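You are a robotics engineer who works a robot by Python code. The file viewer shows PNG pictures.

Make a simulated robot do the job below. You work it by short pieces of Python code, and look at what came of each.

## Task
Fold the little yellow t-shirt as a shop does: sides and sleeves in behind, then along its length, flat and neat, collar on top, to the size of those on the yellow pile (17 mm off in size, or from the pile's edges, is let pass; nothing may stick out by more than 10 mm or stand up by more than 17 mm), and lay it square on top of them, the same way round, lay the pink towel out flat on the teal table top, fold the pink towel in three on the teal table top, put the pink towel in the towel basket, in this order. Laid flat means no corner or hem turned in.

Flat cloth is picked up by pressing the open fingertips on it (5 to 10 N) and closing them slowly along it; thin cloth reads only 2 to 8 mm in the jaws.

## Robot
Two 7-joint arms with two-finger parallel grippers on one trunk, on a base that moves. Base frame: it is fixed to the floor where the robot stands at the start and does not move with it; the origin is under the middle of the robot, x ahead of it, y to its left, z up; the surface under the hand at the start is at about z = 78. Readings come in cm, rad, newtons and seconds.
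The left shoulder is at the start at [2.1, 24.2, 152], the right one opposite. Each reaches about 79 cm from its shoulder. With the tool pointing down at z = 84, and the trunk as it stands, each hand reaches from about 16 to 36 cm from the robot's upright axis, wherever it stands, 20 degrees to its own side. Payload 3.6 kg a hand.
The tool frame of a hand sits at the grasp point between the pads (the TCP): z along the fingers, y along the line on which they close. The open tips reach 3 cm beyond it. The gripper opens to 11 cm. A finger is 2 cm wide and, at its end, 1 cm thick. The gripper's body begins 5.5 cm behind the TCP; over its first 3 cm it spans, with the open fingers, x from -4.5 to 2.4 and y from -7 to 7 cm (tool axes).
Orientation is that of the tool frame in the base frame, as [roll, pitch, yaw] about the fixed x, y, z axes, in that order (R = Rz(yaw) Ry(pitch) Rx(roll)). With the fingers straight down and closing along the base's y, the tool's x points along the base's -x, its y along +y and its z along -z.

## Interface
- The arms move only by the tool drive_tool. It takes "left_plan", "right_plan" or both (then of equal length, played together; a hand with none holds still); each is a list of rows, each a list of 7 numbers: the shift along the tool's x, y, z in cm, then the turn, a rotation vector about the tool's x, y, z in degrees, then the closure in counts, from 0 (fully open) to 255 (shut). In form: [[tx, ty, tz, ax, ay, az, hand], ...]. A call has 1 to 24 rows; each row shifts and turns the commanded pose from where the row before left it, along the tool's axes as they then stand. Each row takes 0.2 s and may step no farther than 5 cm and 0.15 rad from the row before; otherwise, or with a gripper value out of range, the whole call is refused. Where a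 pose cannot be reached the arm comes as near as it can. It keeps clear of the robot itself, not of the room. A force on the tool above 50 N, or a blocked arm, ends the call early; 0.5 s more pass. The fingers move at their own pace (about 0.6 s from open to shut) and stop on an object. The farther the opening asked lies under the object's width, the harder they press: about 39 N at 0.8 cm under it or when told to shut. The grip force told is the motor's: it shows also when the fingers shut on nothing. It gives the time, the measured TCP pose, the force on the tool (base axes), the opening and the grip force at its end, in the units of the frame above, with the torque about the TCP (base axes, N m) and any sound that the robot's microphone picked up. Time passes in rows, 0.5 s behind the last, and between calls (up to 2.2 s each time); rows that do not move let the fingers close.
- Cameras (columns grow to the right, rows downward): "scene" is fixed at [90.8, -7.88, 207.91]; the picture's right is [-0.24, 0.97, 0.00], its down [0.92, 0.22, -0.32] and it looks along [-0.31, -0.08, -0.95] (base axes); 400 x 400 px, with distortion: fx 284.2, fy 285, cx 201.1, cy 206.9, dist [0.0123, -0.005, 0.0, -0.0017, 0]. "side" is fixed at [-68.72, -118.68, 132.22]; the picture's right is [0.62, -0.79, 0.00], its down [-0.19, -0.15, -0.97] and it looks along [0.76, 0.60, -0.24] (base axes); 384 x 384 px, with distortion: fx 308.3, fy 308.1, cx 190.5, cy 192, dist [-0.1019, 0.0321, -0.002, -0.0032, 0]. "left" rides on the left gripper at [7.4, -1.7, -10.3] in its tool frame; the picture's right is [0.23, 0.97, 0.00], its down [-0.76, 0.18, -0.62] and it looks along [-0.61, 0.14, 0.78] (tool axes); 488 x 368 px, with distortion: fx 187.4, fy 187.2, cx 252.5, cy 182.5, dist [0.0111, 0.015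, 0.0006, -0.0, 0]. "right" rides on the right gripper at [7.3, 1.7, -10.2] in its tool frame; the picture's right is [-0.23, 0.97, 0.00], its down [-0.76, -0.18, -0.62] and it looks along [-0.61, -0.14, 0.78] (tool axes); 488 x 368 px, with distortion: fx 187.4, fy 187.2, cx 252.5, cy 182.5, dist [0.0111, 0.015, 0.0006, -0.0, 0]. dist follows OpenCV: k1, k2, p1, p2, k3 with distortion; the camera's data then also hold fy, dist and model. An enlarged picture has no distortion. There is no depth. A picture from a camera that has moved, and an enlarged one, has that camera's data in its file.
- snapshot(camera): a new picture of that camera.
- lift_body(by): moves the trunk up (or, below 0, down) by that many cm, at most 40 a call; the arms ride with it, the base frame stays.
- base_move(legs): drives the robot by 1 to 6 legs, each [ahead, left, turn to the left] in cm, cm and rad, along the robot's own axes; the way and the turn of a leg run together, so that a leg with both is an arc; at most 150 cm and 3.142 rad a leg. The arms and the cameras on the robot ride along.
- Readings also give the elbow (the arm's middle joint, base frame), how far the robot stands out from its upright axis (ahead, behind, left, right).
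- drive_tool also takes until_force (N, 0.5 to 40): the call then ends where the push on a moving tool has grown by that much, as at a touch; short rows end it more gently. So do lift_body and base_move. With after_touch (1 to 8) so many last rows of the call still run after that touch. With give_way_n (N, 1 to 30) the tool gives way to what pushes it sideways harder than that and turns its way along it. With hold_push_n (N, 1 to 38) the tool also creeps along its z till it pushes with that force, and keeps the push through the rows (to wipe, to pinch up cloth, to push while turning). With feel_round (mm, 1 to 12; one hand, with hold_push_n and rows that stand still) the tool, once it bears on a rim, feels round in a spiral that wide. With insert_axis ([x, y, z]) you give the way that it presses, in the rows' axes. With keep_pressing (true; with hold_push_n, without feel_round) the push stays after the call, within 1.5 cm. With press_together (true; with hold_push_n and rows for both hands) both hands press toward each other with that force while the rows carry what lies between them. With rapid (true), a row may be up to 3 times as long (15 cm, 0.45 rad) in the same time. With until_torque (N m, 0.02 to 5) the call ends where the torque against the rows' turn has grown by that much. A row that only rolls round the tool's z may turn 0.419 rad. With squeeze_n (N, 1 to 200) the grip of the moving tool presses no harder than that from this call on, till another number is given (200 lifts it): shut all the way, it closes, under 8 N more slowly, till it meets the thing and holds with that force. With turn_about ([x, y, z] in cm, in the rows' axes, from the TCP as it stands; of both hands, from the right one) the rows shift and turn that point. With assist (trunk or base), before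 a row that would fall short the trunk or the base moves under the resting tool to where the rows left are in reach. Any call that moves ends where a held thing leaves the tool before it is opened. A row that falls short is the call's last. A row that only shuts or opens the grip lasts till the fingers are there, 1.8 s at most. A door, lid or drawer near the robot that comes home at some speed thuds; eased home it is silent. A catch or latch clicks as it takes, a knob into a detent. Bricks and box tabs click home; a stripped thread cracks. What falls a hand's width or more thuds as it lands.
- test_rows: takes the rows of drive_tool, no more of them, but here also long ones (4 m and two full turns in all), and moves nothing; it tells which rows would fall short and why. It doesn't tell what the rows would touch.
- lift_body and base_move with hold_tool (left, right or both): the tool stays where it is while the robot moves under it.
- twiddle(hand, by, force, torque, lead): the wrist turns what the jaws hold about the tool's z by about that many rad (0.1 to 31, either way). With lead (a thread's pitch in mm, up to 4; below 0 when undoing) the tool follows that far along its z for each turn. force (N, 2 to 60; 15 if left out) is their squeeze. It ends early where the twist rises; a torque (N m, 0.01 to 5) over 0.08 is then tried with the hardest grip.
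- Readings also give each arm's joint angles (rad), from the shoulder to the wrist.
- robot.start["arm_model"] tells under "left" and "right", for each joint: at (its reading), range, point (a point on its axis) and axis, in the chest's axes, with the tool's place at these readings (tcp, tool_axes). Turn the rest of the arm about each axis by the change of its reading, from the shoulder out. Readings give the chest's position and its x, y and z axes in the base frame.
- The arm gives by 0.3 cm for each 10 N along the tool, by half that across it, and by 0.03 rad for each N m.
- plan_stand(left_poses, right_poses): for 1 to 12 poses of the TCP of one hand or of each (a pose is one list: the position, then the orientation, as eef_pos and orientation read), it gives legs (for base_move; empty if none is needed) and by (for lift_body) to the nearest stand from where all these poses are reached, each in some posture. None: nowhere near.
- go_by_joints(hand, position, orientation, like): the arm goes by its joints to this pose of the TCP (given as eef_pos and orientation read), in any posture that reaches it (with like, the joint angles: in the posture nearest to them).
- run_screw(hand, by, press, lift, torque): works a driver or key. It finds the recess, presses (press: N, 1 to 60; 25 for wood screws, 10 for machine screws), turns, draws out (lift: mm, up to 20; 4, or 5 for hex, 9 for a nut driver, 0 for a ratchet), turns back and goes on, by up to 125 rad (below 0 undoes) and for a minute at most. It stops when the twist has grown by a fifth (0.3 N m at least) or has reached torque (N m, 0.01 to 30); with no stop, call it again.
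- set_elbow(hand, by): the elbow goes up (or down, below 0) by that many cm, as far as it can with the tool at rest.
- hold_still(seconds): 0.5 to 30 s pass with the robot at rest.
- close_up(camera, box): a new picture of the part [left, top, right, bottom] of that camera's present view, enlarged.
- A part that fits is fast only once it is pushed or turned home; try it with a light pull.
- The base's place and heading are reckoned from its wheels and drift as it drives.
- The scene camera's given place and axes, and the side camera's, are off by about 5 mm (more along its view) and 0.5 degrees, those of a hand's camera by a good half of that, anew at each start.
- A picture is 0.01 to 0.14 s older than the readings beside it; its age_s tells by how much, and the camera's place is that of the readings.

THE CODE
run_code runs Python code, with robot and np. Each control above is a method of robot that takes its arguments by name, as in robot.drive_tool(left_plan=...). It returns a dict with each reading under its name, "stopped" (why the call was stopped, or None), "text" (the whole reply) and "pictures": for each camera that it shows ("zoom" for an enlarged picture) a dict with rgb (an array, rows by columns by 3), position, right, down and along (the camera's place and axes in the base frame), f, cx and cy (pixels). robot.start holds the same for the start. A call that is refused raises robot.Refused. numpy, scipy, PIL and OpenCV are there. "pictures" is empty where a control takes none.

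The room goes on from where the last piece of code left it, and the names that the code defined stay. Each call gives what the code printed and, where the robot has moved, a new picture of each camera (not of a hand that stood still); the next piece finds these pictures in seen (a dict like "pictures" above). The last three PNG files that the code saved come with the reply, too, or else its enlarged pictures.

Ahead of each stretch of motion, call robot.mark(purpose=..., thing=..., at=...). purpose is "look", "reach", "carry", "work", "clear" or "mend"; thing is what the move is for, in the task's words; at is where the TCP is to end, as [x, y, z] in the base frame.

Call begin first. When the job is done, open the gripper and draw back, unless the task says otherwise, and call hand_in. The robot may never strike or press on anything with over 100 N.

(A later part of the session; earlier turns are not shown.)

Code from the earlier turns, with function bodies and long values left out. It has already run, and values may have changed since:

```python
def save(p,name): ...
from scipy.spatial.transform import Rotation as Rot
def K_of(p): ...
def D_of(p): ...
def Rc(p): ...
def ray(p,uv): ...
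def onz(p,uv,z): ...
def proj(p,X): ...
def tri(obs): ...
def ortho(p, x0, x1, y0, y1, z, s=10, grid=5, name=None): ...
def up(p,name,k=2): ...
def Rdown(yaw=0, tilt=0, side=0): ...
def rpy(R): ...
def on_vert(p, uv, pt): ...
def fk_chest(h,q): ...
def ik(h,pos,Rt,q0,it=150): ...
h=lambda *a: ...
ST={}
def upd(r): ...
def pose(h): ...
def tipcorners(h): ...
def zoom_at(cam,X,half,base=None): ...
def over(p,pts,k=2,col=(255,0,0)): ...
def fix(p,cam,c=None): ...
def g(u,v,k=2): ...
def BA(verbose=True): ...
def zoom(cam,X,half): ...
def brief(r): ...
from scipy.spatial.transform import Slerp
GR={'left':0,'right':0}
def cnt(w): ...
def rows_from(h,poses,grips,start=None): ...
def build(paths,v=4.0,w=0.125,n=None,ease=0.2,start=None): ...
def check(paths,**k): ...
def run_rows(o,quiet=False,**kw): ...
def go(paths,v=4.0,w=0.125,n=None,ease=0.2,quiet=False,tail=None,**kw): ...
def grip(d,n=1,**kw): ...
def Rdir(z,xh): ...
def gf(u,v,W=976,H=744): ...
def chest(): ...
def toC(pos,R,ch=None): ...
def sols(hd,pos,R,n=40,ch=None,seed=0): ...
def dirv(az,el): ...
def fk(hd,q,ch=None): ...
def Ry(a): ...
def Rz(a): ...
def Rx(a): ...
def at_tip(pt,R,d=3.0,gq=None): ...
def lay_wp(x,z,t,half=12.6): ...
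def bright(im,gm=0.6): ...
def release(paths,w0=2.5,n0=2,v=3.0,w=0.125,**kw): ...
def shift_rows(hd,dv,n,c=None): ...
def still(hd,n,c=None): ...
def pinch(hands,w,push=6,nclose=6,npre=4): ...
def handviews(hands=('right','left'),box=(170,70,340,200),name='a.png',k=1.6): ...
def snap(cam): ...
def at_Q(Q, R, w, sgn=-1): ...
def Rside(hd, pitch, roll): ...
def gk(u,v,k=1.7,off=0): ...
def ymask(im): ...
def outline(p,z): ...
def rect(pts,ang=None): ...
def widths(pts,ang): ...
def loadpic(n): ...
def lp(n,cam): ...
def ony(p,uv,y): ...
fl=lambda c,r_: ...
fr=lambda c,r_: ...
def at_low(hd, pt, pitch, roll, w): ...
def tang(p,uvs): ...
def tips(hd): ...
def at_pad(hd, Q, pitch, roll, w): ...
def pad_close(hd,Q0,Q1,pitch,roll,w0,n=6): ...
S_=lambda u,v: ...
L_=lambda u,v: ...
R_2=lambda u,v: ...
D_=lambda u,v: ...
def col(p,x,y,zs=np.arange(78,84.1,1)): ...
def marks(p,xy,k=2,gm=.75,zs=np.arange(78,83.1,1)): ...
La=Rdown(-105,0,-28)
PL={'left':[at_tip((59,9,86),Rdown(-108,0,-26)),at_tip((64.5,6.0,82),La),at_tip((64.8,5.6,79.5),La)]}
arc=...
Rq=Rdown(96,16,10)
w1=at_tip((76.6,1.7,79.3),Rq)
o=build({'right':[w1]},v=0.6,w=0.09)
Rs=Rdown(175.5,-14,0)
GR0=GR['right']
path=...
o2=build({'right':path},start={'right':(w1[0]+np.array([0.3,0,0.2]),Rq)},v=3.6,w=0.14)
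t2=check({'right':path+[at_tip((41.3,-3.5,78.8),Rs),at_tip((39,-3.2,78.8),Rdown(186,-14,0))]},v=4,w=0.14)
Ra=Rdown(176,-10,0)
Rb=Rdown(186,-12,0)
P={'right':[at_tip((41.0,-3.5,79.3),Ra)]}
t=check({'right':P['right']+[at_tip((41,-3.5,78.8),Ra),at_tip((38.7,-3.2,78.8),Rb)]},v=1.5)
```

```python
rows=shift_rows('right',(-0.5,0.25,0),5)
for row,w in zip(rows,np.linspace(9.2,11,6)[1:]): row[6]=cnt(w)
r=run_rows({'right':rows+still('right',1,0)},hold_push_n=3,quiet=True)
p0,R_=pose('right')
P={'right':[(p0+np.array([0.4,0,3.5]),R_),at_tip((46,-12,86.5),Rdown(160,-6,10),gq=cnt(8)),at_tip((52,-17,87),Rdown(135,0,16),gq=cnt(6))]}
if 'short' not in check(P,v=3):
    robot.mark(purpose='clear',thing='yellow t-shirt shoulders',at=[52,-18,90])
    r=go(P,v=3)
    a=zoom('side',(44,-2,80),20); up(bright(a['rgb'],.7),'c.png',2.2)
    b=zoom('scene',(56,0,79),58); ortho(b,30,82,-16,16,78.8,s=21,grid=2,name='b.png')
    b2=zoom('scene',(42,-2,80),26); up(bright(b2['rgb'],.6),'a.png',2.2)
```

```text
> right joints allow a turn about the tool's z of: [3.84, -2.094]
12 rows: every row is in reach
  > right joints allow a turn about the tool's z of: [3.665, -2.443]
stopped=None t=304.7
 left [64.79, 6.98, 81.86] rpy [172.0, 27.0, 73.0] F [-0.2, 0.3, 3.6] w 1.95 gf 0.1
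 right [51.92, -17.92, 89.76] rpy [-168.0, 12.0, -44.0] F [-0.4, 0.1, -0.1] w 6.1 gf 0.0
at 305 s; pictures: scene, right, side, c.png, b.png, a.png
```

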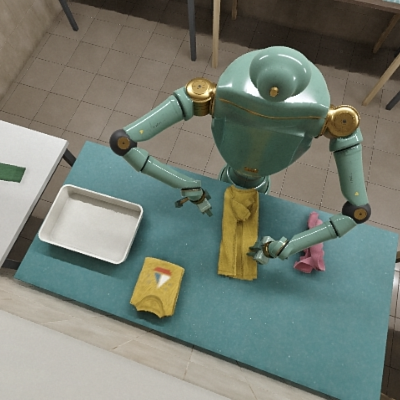

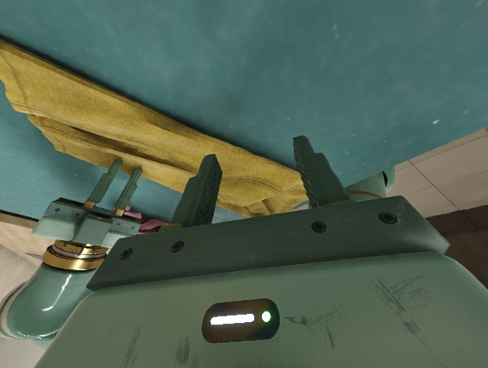

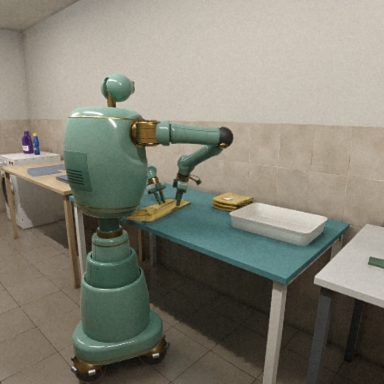

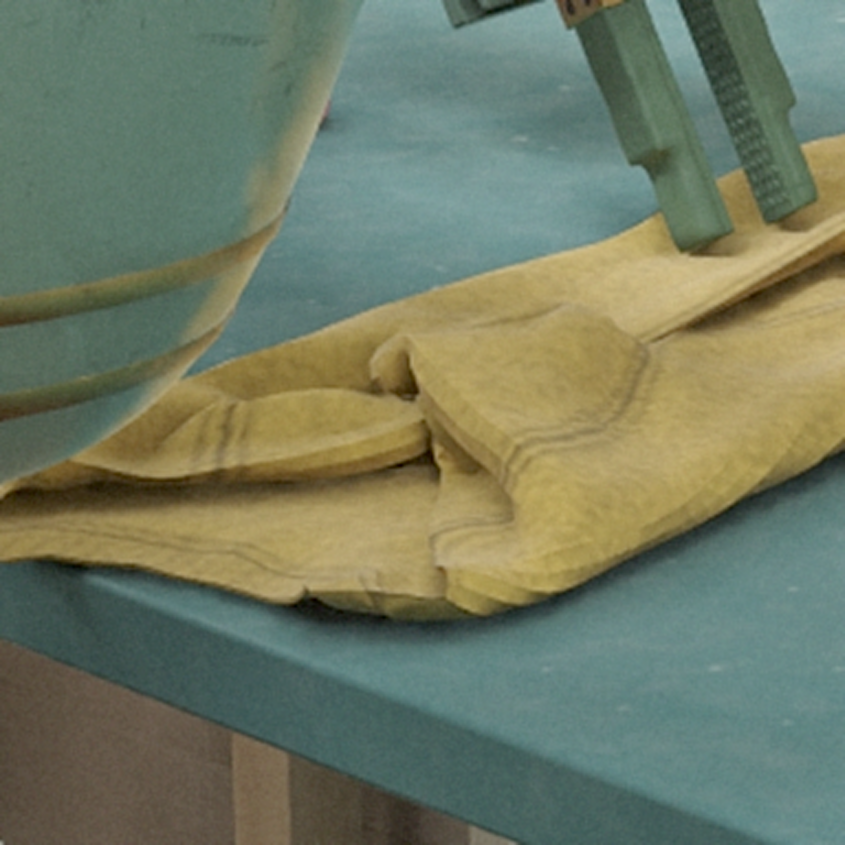

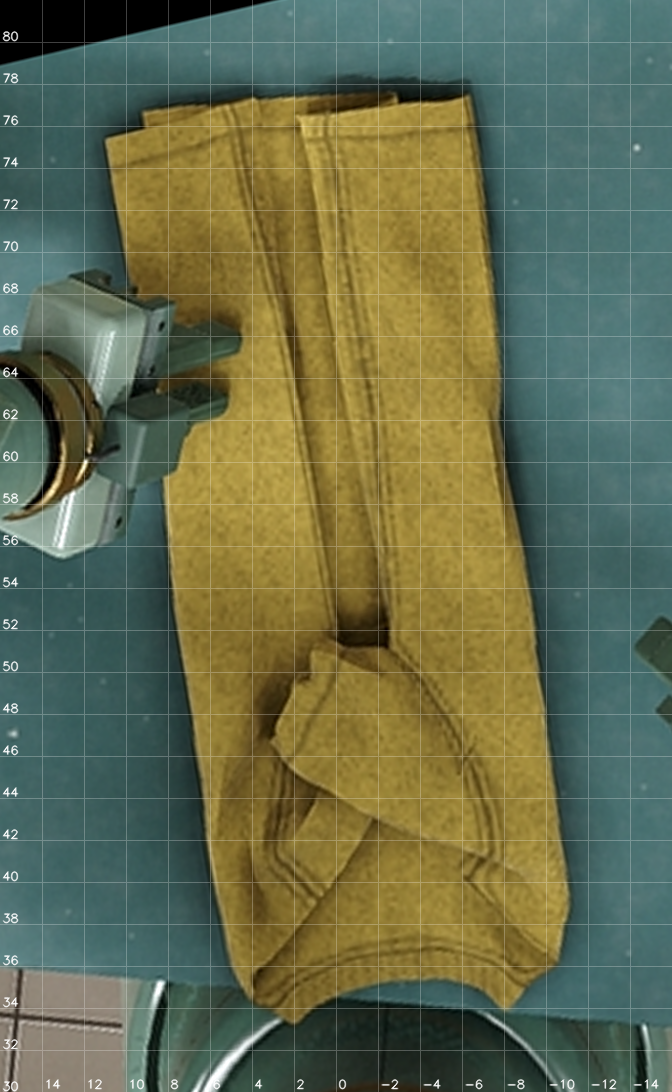

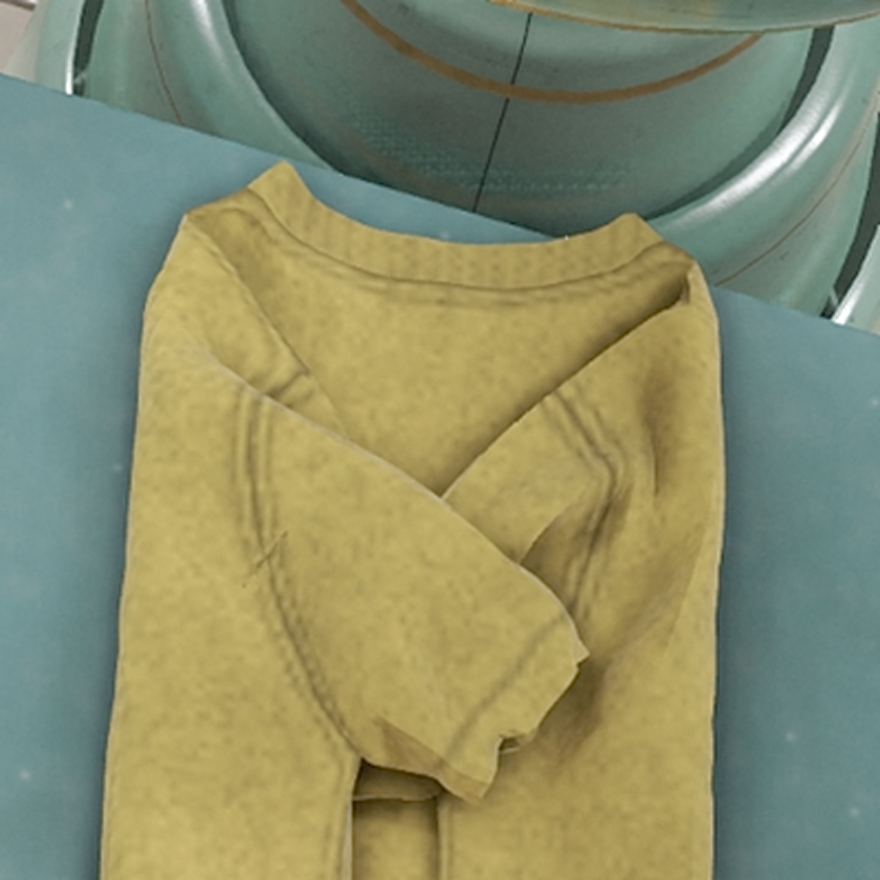

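```python
ang=7.2; ua=np.array([np.cos(np.radians(ang)),np.sin(np.radians(ang)),0]); va=np.array([-ua[1],ua[0],0]); C0=np.array([33.65,-3.05,0])
def SP(s,t,z): return C0+s*ua+t*va+np.array([0,0,z])
def Rpin(hd,tilt,splay,a=None):
    a=ang if a is None else a; s=1 if hd=='left' else -1
    return Rz(a)@Rdown(-90*s,tilt,-splay*s)
for nm,uv in (('hem L',(75.6,11)),('hem R',(77.5,-6.3)),('panel',(77.5,2.4)),('panel L',(76.8,9.2)),('flap L',(77.3,3.9)),('flap R',(76.5,1.8)),('sh L',(34.5,4)),('sh R',(36.2,-10.4))):
    d=np.array(list(uv)+[0])-C0; print(nm,round(d@ua,1),round(d@va,1))
for sp,tl in ((16,0),(30,0),(42,0),(30,-12)):
    P={hd:[at_tip(SP(42,5*s,83),Rpin(hd,12,14)),at_tip(SP(42.5,5*s,78.4),Rpin(hd,12,14)),at_tip(SP(36,5*s,91),Rpin(hd,12,16)),at_tip(SP(22,5*s,97),Rpin(hd,8,18)),at_tip(SP(9,5*s,91),Rpin(hd,tl,sp)),at_tip(SP(4,5*s,81),Rpin(hd,tl,sp))] for hd,s in(('left',1),('right',-1))}
    print(sp,tl); check(P)
print(ST['left_joint angles'],ST['right_joint angles'])
```

```text
hem L 43.4 8.7
hem R 43.1 -8.7
panel 44.2 -0.1
panel L 44.3 6.7
flap L 44.2 1.4
flap R 43.1 -0.6
sh L 1.7 6.9
sh R 1.6 -7.6
16 0
29 rows: left hand would fall short: row 12, 13, 14, 15 (row 12: joint 4, 5, 7 at its end (1 is at the shoulder); short by 2.2 cm and 0.0 rad; the last pose is in reach with the trunk moved by 5.0 cm; with assist the robot looks for a place from which the rows are in reach)
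30 0
29 rows: left hand would fall short: row 12, 13, 14, 15 (row 12: joint 4, 7 at its end (1 is at the shoulder); short by 6.8 cm and 0.07 rad; another posture of the arm reaches the last pose; with assist the robot looks for a place from which the rows are in reach)
42 0
29 rows: left hand would fall short: row 11, 12 (row 11: joint 4 at its end (1 is at the shoulder); short by 1.1 cm and 0.035 rad; another posture of the arm reaches the last pose; with assist the robot looks for a place from which the rows are in reach)
30 -12
29 rows: every row is in reach
[1.145, 0.565, -1.649, 1.463, -1.888, 0.929, 1.868] [1.644, 0.84, -2.187, 2.196, 1.436, -0.927, -0.668]
at 305 s; pictures: scene, side
```

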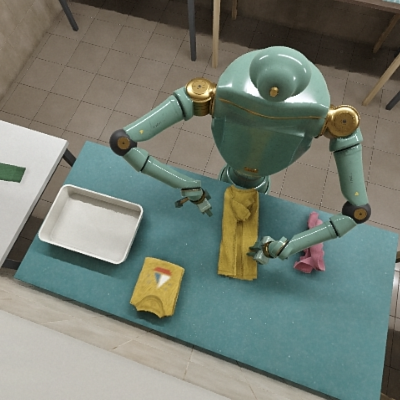

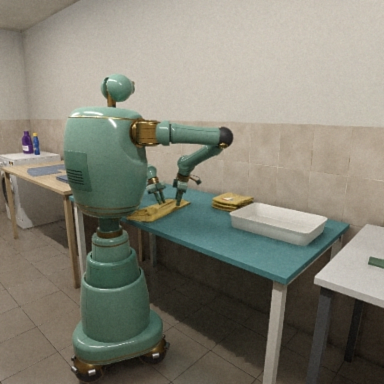

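```python
HS=(('left',1),('right',-1))
def Rfw(hd,tilt,splay,a=0):
    # tilt: fingers lean ahead; splay: about the closing axis, tips inward
    s=1 if hd=='left' else -1
    return Rz(a)@Ry(-tilt)@Rx(-splay*s)@Rdown(-90*s)
for back in (8,11):
    B=np.array([back,0,0.])
    P={hd:[at_tip(SP(42.5,5*s,78.4),Rfw(hd,12,15,ang)),at_tip(SP(34,5*s,93),Rfw(hd,12,16,ang)),at_tip(SP(21,5*s,97)+B,Rfw(hd,10,18,ang)),at_tip(SP(9,5*s,91)+B,Rfw(hd,6,20,ang)),at_tip(SP(4,5*s,80.5)+B,Rfw(hd,5,20,ang)),at_tip(SP(1,5*s,80.5)+B,Rfw(hd,5,20,ang)),at_tip(SP(22,5*s,79)+B,Rfw(hd,0,16,ang))] for hd,s in HS}
    print(back); check(P)
for xm,tl,zz in ((97,75,102),(98.5,75,102),(96,60,102)):
    P={hd:[at_tip((65,-1.8+5*s,80),Rfw(hd,0,16)),at_tip((62,-1.8+5*s,100),Rfw(hd,15,16)),at_tip((80,-1.8+5*s,107),Rfw(hd,60,15)),at_tip((xm-2.3,-1.8+5*s,zz+3),Rfw(hd,tl,15)),at_tip((xm-4.3,-1.8+5*s,zz-3),Rfw(hd,tl-8,15)),at_tip((86,-1.8+5*s,91),Rfw(hd,55,15)),at_tip((78,-1.8+5*s,84.5),Rfw(hd,62,15))] for hd,s in HS}
    print(xm,tl); check(P)
```

```text
8
34 rows: left hand would fall short: row 12, 13 (row 12: joint 5, 7 at its end (1 is at the shoulder); short by 4.9 cm and 0.0 rad; another posture of the arm reaches the last pose; with assist the robot looks for a place from which the rows are in reach)
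11
33 rows: left hand would fall short: row 12, 13 (row 12: joint 5, 7 at its end (1 is at the shoulder); short by 3.3 cm and 0.0 rad; another posture of the arm reaches the last pose; with assist the robot looks for a place from which the rows are in reach)
97 75
39 rows: left hand would fall short: row 12, 13, 14, 15, 16, 17, 18, 19, 20 (row 12: joint 5, 7 at its end (1 is at the shoulder); short by 4.9 cm and 0.175 rad; another posture of the arm reaches the last pose; with assist the robot looks for a place from which the rows are in reach)
98.5 75
40 rows: left hand would fall short: row 12, 13, 14, 15, 16, 17, 18, 19, 20 (row 12: joint 5, 7 at its end (1 is at the shoulder); short by 3.9 cm and 0.157 rad; another posture of the arm reaches the last pose; with assist the robot looks for a place from which the rows are in reach)
96 60
39 rows: left hand would fall short: row 12, 13, 16, 17, 18, 19, 20 (row 12: joint 5, 7 at its end (1 is at the shoulder); short by 3.9 cm and 0.157 rad; another posture of the arm reaches the last pose; with assist the robot looks for a place from which the rows are in reach)
at 305 s; pictures: scene, side
```

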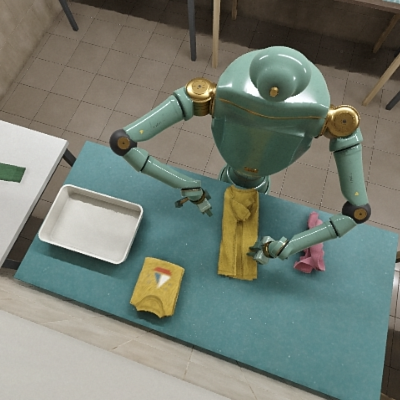

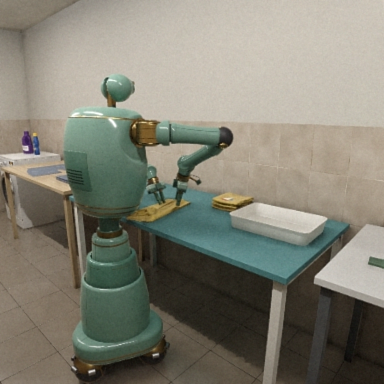

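```python
RL1=Rfw('left',14,16,ang); RR1=Rfw('right',14,16,ang)
tgtL=at_tip(SP(40.5,9,91),RL1)
qs=sols('left',tgtL[0],RL1); print([q.round(2).tolist() for q in qs])
ql=[q for q in qs if q[5]<0][0]
pl_,Rl_=pose('left')
P={'left':[(pl_+np.array([0,1,3.5]),Rl_),(np.array((66,14,95.)),Rdown(-100,8,-22),cnt(3.4))],'right':[at_tip((60,-14,88),Rdown(118,5,16),gq=cnt(4.5)),at_tip(SP(38,-12,88),RR1,gq=cnt(3.4))]}
if 'short' not in check(P,v=3.4):
    robot.mark(purpose='reach',thing='yellow t-shirt hem',at=[float(x) for x in tgtL[0].round(1)])
    r=go(P,v=3.4,quiet=True)
    r=robot.go_by_joints(hand='left',position=[float(x) for x in tgtL[0]],orientation=[float(x) for x in Rot.from_matrix(RL1).as_euler('xyz')],like=[float(x) for x in ql]); brief(r)
    print(ST['left_joint angles'],ST['right_joint angles'])
    b=zoom('scene',(56,0,79),58); ortho(b,30,82,-16,16,78.8,s=21,grid=2,name='b.png')
    Z=handviews(box=(40,0,450,309),k=1.7)
```

```text
[[0.87, 0.49, -0.84, 1.65, 1.41, -1.77, -0.13], [0.59, -0.37, 0.19, 1.65, 2.13, 2.31, 0.7], [1.18, 0.64, -1.31, 1.65, -2.45, 1.42, 2.24]]
8 rows: every row is in reach
  > left joints allow a turn about the tool's z of: [5.236, -1.396] | right joints allow a turn about the tool's z of: [3.665, -2.443]
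stopped=None t=311.6
 left [71.86, 11.64, 93.75] rpy [165.0, 15.0, 93.0] F [0.4, 0.0, 0.0] w 3.26 gf 0.0
 right [72.32, -11.06, 90.65] rpy [-166.0, 15.0, -79.0] F [-0.3, 0.1, 0.1] w 3.49 gf 0.1
[0.883, 0.504, -0.867, 1.656, 1.412, -1.749, -0.122] [1.59, 0.456, -1.993, 1.477, 1.744, -0.871, -0.447]
at 312 s; pictures: scene, right, left, side, b.png, a.png
```

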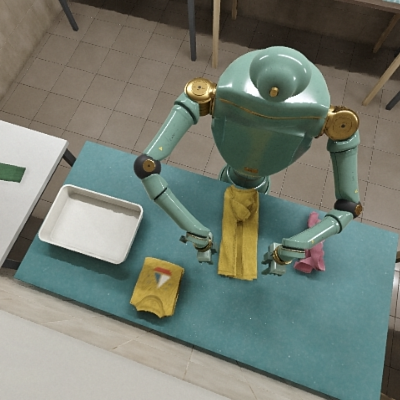

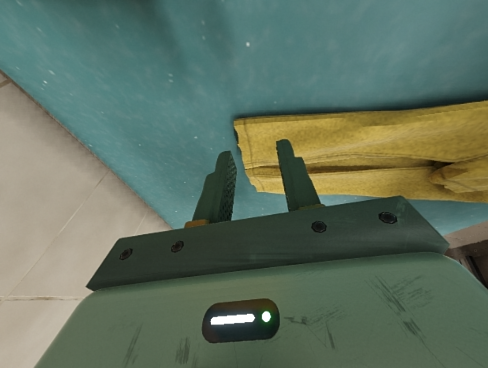

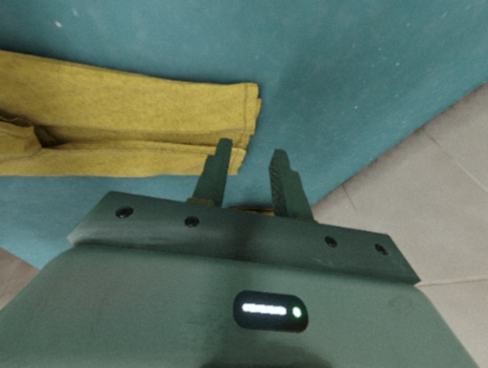

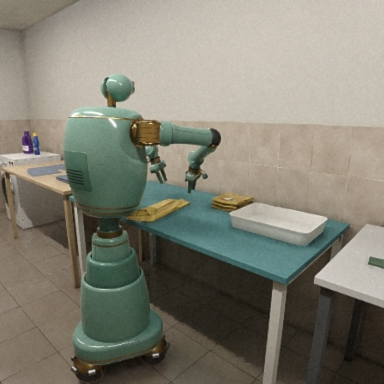

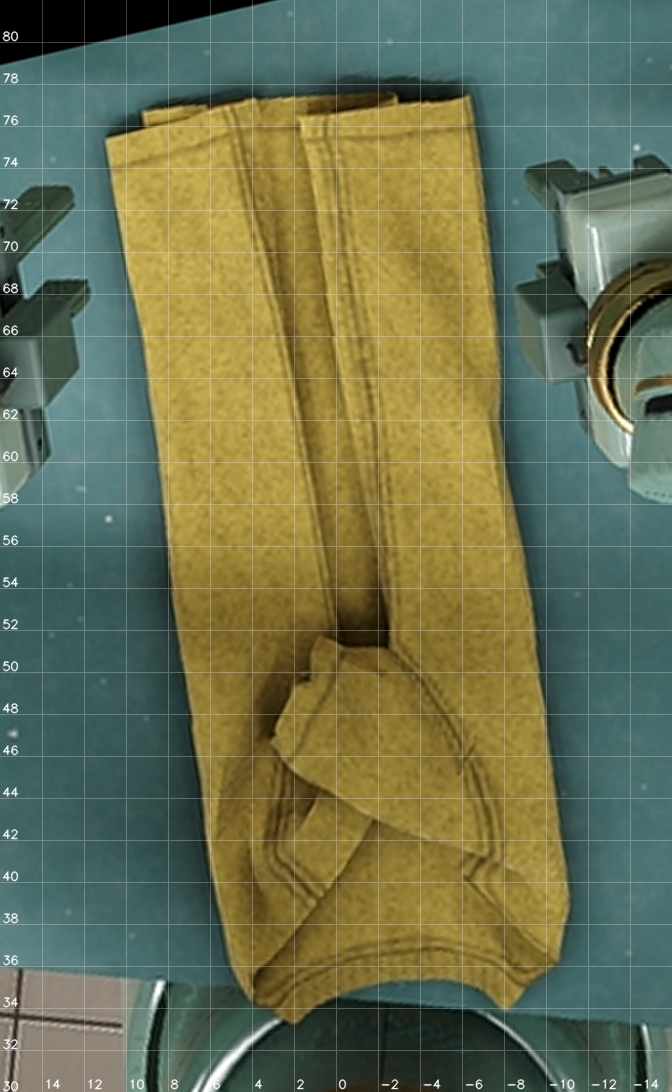

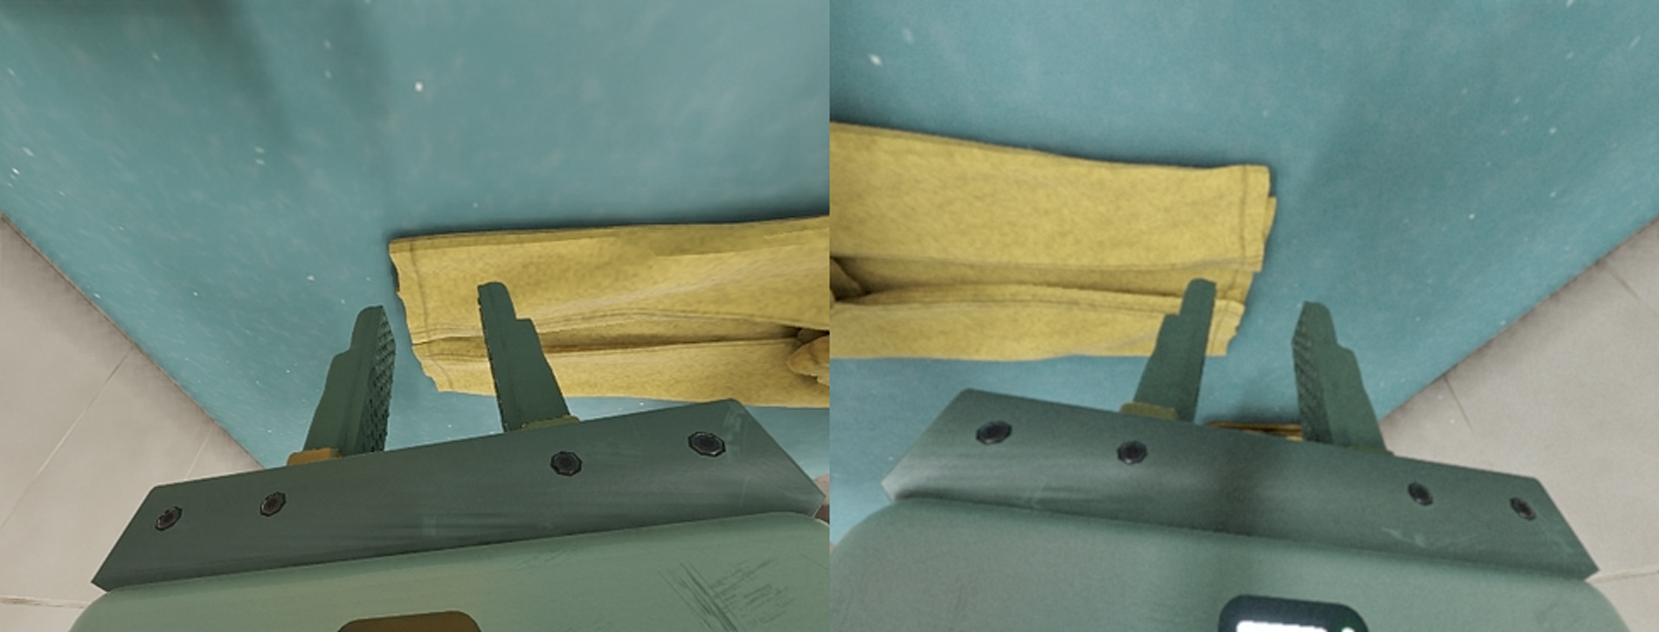

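```python
for fw in (0,1.5,3):
  for tl,sp in ((0,13),(4,13),(-3,13)):
    B=np.array([-fw,0,0.])
    P={hd:[at_tip(SP(42.8,5.2*s,82)+B,Rfw(hd,tl+2,sp,ang)),at_tip(SP(42.8,5.2*s,78.3)+B,Rfw(hd,tl,sp,ang)),at_tip(SP(42,5.2*s,83)+B,Rfw(hd,tl+4,sp,ang))] for hd,s in HS}
    print(fw,tl,end=' '); check(P)
```

```text
0 0 6 rows: right hand would fall short: row 4 (row 4: the arm is stretched; short by 1.7 cm and 0.017 rad; another posture of the arm reaches the last pose; with assist the robot looks for a place from which the rows are in reach)
0 4 6 rows: every row is in reach
0 -3 6 rows: right hand would fall short: row 4 (row 4: the arm is stretched; short by 3.1 cm and 0.035 rad; another posture of the arm reaches the last pose; with assist the robot looks for a place from which the rows are in reach)
1.5 0 6 rows: every row is in reach
1.5 4 6 rows: every row is in reach
1.5 -3 6 rows: right hand would fall short: row 4 (row 4: the arm is stretched; short by 1.3 cm and 0.017 rad; another posture of the arm reaches the last pose; with assist the robot looks for a place from which the rows are in reach)
3 0 6 rows: every row is in reach
3 4 6 rows: every row is in reach
3 -3 6 rows: every row is in reach
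at 312 s; pictures: scene, side
```

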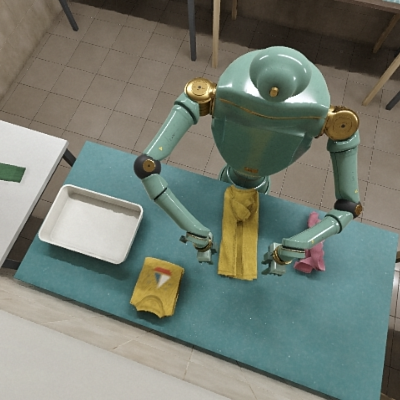

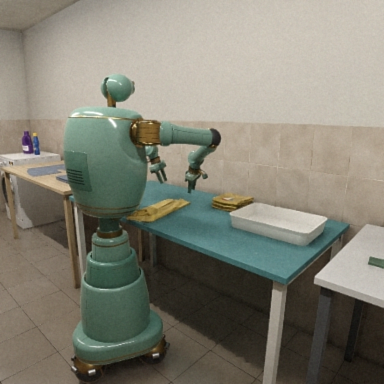

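```python
robot.mark(purpose='reach',thing='yellow t-shirt hem',at=[76,2,81.5])
r=robot.base_move(legs=[[2.8,0,0]]); upd(r); print(r['stopped'])
r=robot.lift_body(by=-3); brief(r); print(ST['chest position'],ST['robot x, y, heading'])
for tl in (-6,-4,-2):
    P={hd:[at_tip(SP(42.6,5.8*s,83),Rfw(hd,tl+6,14,ang),gq=cnt(3.9)),at_tip(SP(42.95,5.2*s,79.3),Rfw(hd,tl,13,ang))] for hd,s in HS}
    if 'short' not in check({hd:P[hd]+[at_tip(SP(42.95,5.2*s,78.2),Rfw(hd,tl,13,ang))] for hd,s in HS},v=2.2): break
else: P=None
print(tl)
if P:
    r=go(P,v=2.2)
    Z=handviews(box=(150,60,370,225),k=1.7)
    a=zoom('side',(76,2,79),14); up(bright(a['rgb'],.8),'c.png',2)
```

```text
None
stopped=None t=313.5
 left [74.54, 11.63, 90.83] rpy [165.0, 15.0, 93.0] F [0.0, -0.2, -0.1] w 3.26 gf 0.1
 right [75.0, -11.12, 87.75] rpy [-166.0, 15.0, -79.0] F [-0.6, 0.2, 0.0] w 3.49 gf 0.1
[25.69, -1.84, 121.99] [21.3, -1.32, -0.004]
7 rows: every row is in reach
-6
  > left joints allow a turn about the tool's z of: [2.618, -3.316] | right joints allow a turn about the tool's z of: [3.84, -2.269]
stopped=None t=315.4
 left [75.85, 8.25, 82.15] rpy [-174.0, 13.0, 99.0] F [0.4, -0.2, 0.1] w 3.71 gf 0.0
 right [77.27, -3.38, 82.13] rpy [174.0, 13.0, -84.0] F [0.0, 0.1, 0.2] w 3.79 gf 0.1
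at 315 s; pictures: scene, right, left, side, a.png, c.png
```

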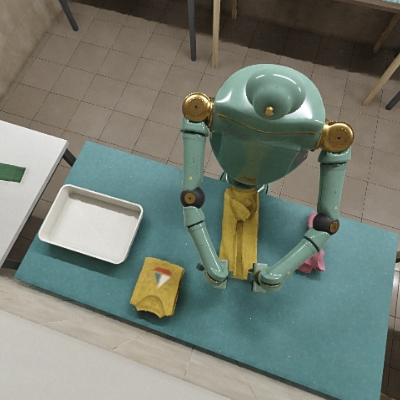

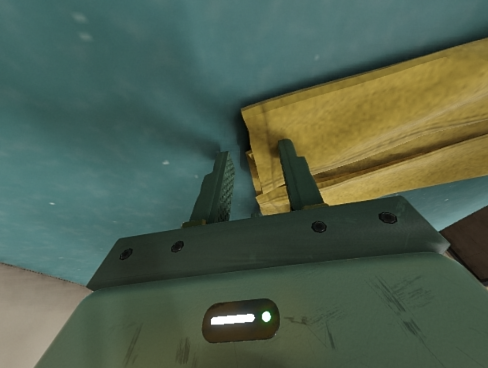

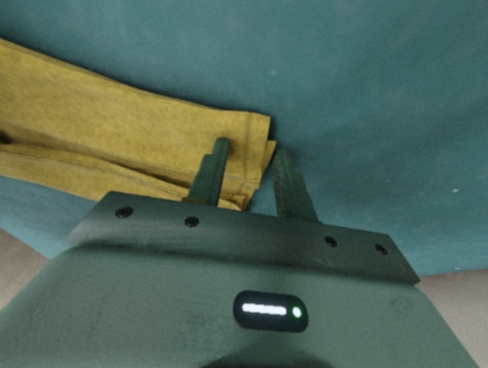

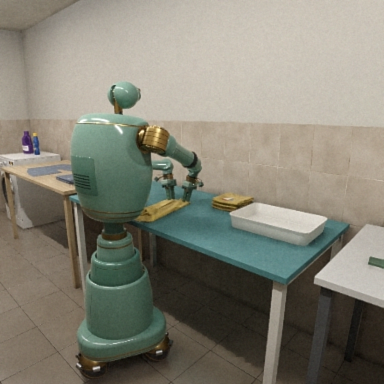

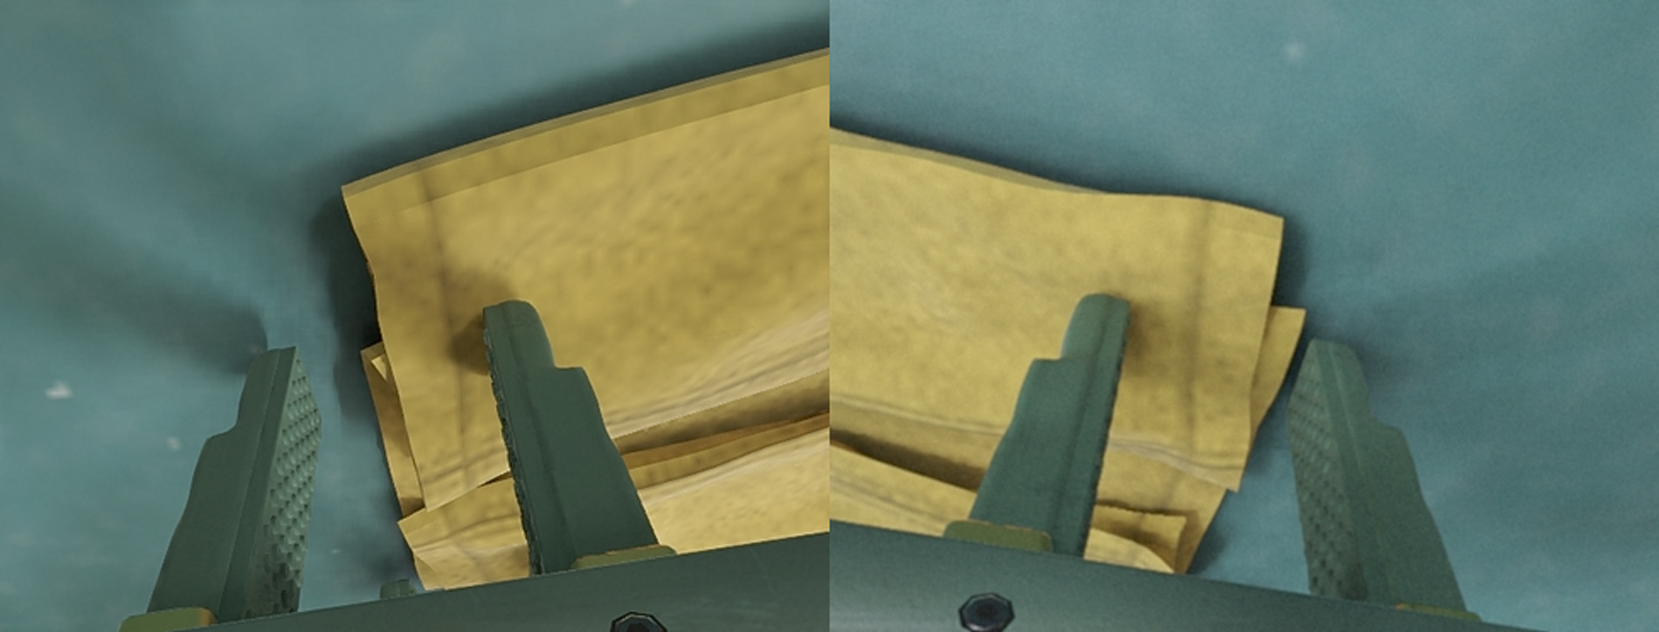

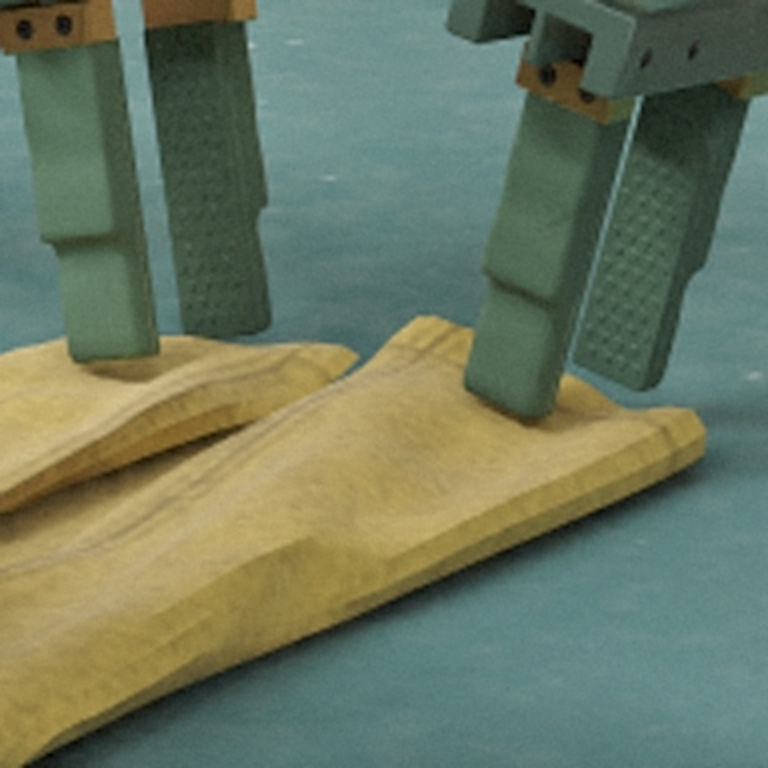

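```python
o={'left':shift_rows('left',-0.2*ua+np.array([0,0,-0.4]),1),'right':shift_rows('right',-0.55*ua+np.array([0,0,-0.4]),1)}
for k in o: o[k]+=still(k,3,cnt(3.9))+[[0,0,0,0,0,0,int(c)] for c in np.linspace(cnt(3.9),255,8)[1:]]
r=run_rows(o,hold_push_n=5)
Z=handviews(box=(150,60,370,225),k=1.7)
a=zoom('side',(76,2,79),14); up(bright(a['rgb'],.8),'c.png',2)
```

```text
> left joints allow a turn about the tool's z of: [2.618, -3.316] | right joints allow a turn about the tool's z of: [3.84, -2.269]
stopped=None t=323.1
 left [75.6, 8.04, 81.64] rpy [-174.0, 13.0, 98.0] F [0.0, -0.5, 5.6] w 0.69 gf 5.5
 right [76.68, -3.27, 81.19] rpy [174.0, 13.0, -84.0] F [-0.8, -0.2, 4.2] w 0.34 gf 39.2
at 323 s; pictures: scene, right, left, side, a.png, c.png
```

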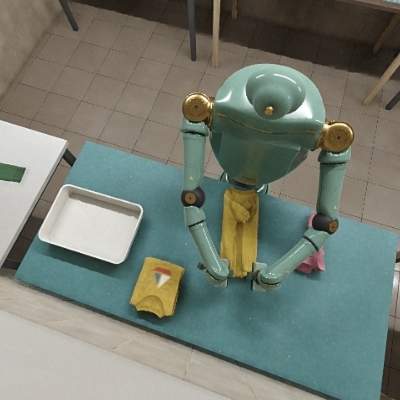

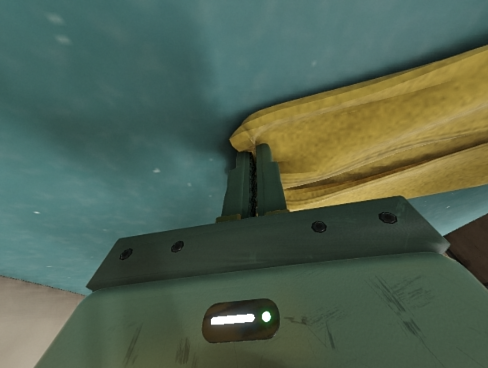

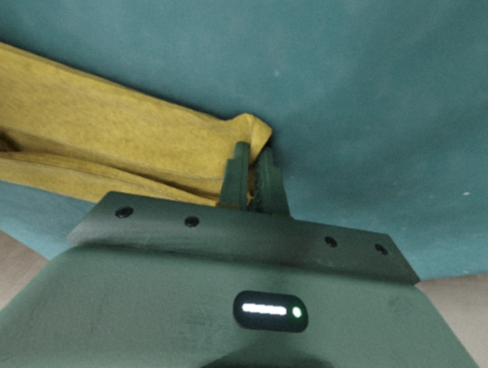

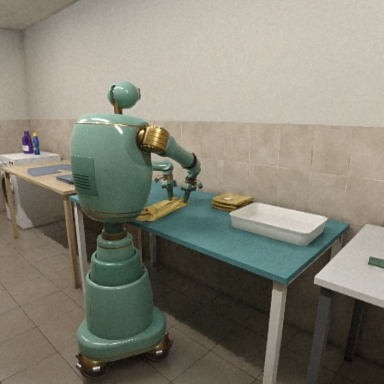

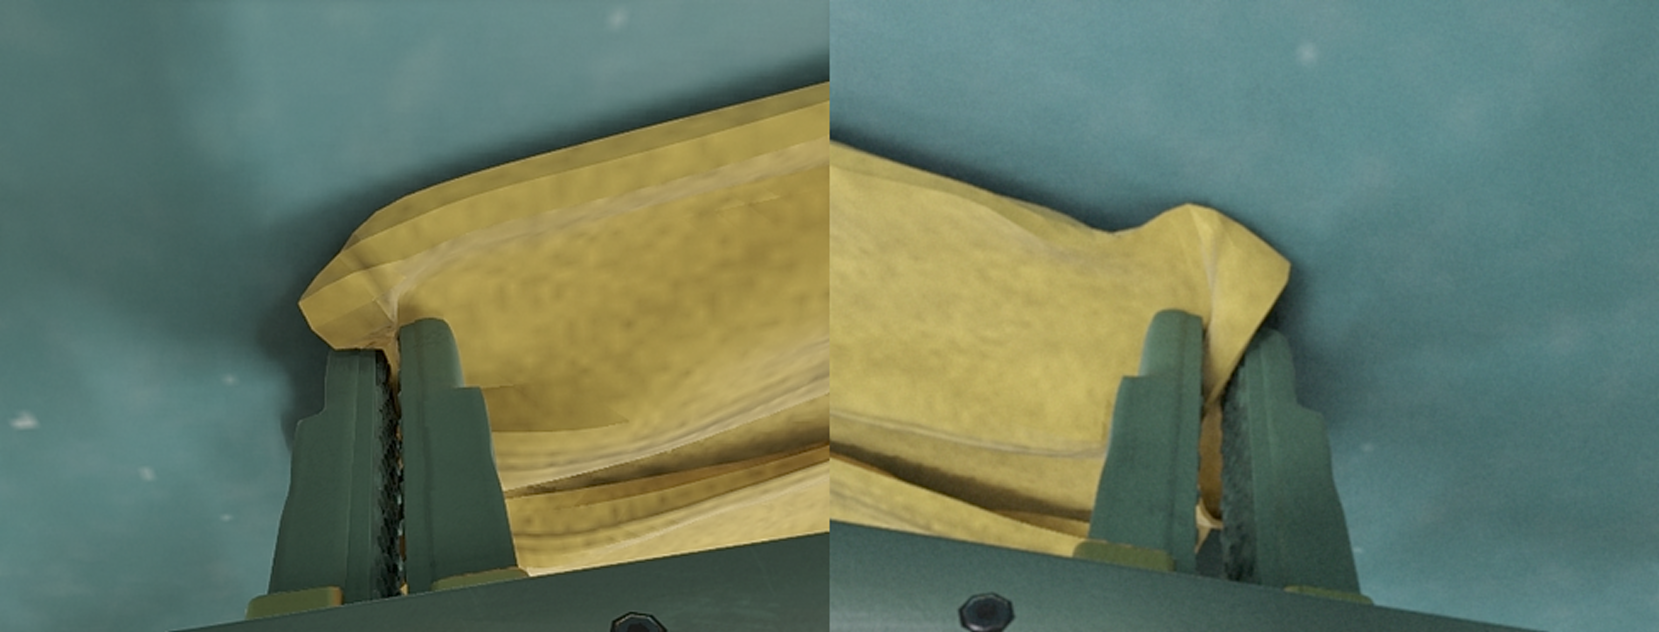

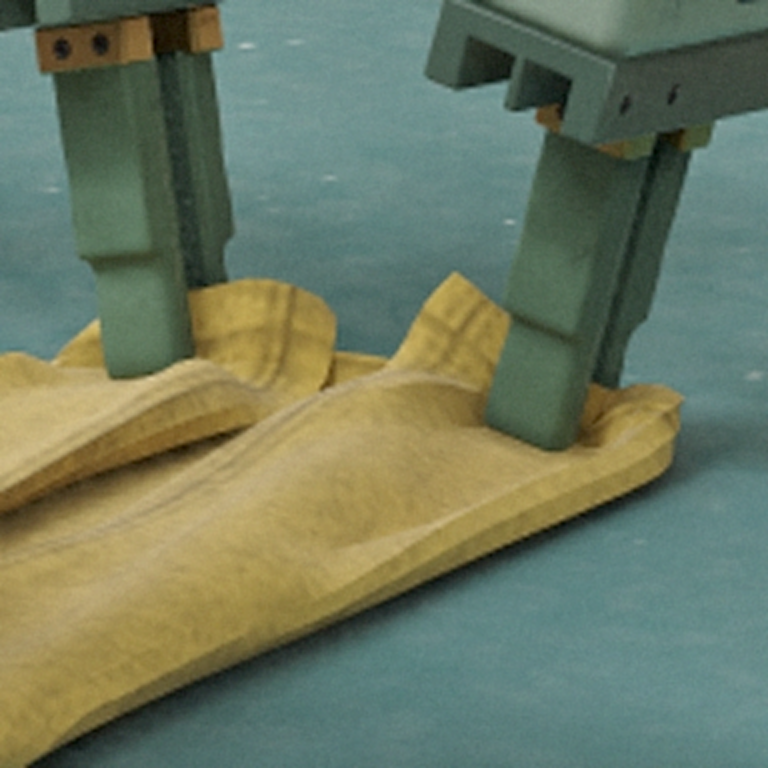

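```python
P={hd:[at_tip(SP(42.0,5.3*s,83),Rfw(hd,-2,13,ang)),at_tip(SP(38,5.3*s,90.5),Rfw(hd,6,14,ang)),at_tip(SP(31,5.3*s,95),Rfw(hd,10,15,ang))] for hd,s in HS}
if 'short' not in check(P,v=2.6):
    robot.mark(purpose='work',thing='yellow t-shirt length fold',at=[39,-2.5,83.5])
    r=go(P,v=2.6)
    Z=handviews(box=(40,0,450,309),k=1.7)
    a=zoom('side',(58,0,86),32); up(bright(a['rgb'],.8),'c.png',2.2)
    b=zoom('scene',(50,-1,79),48); ortho(b,30,70,-16,16,78.8,s=24,grid=2,name='b.png')
```

```text
11 rows: every row is in reach
  > left joints allow a turn about the tool's z of: [3.491, -2.443] | right joints allow a turn about the tool's z of: [2.793, -3.142]
stopped=None t=325.8
 left [63.19, 6.85, 97.72] rpy [170.0, 15.0, 95.0] F [0.0, -0.4, -0.4] w 0.45 gf 39.3
 right [64.61, -5.33, 97.55] rpy [-170.0, 15.0, -80.0] F [-0.2, 0.6, 0.0] w 0.32 gf 38.8
at 326 s; pictures: scene, right, left, side, a.png, c.png, b.png
```

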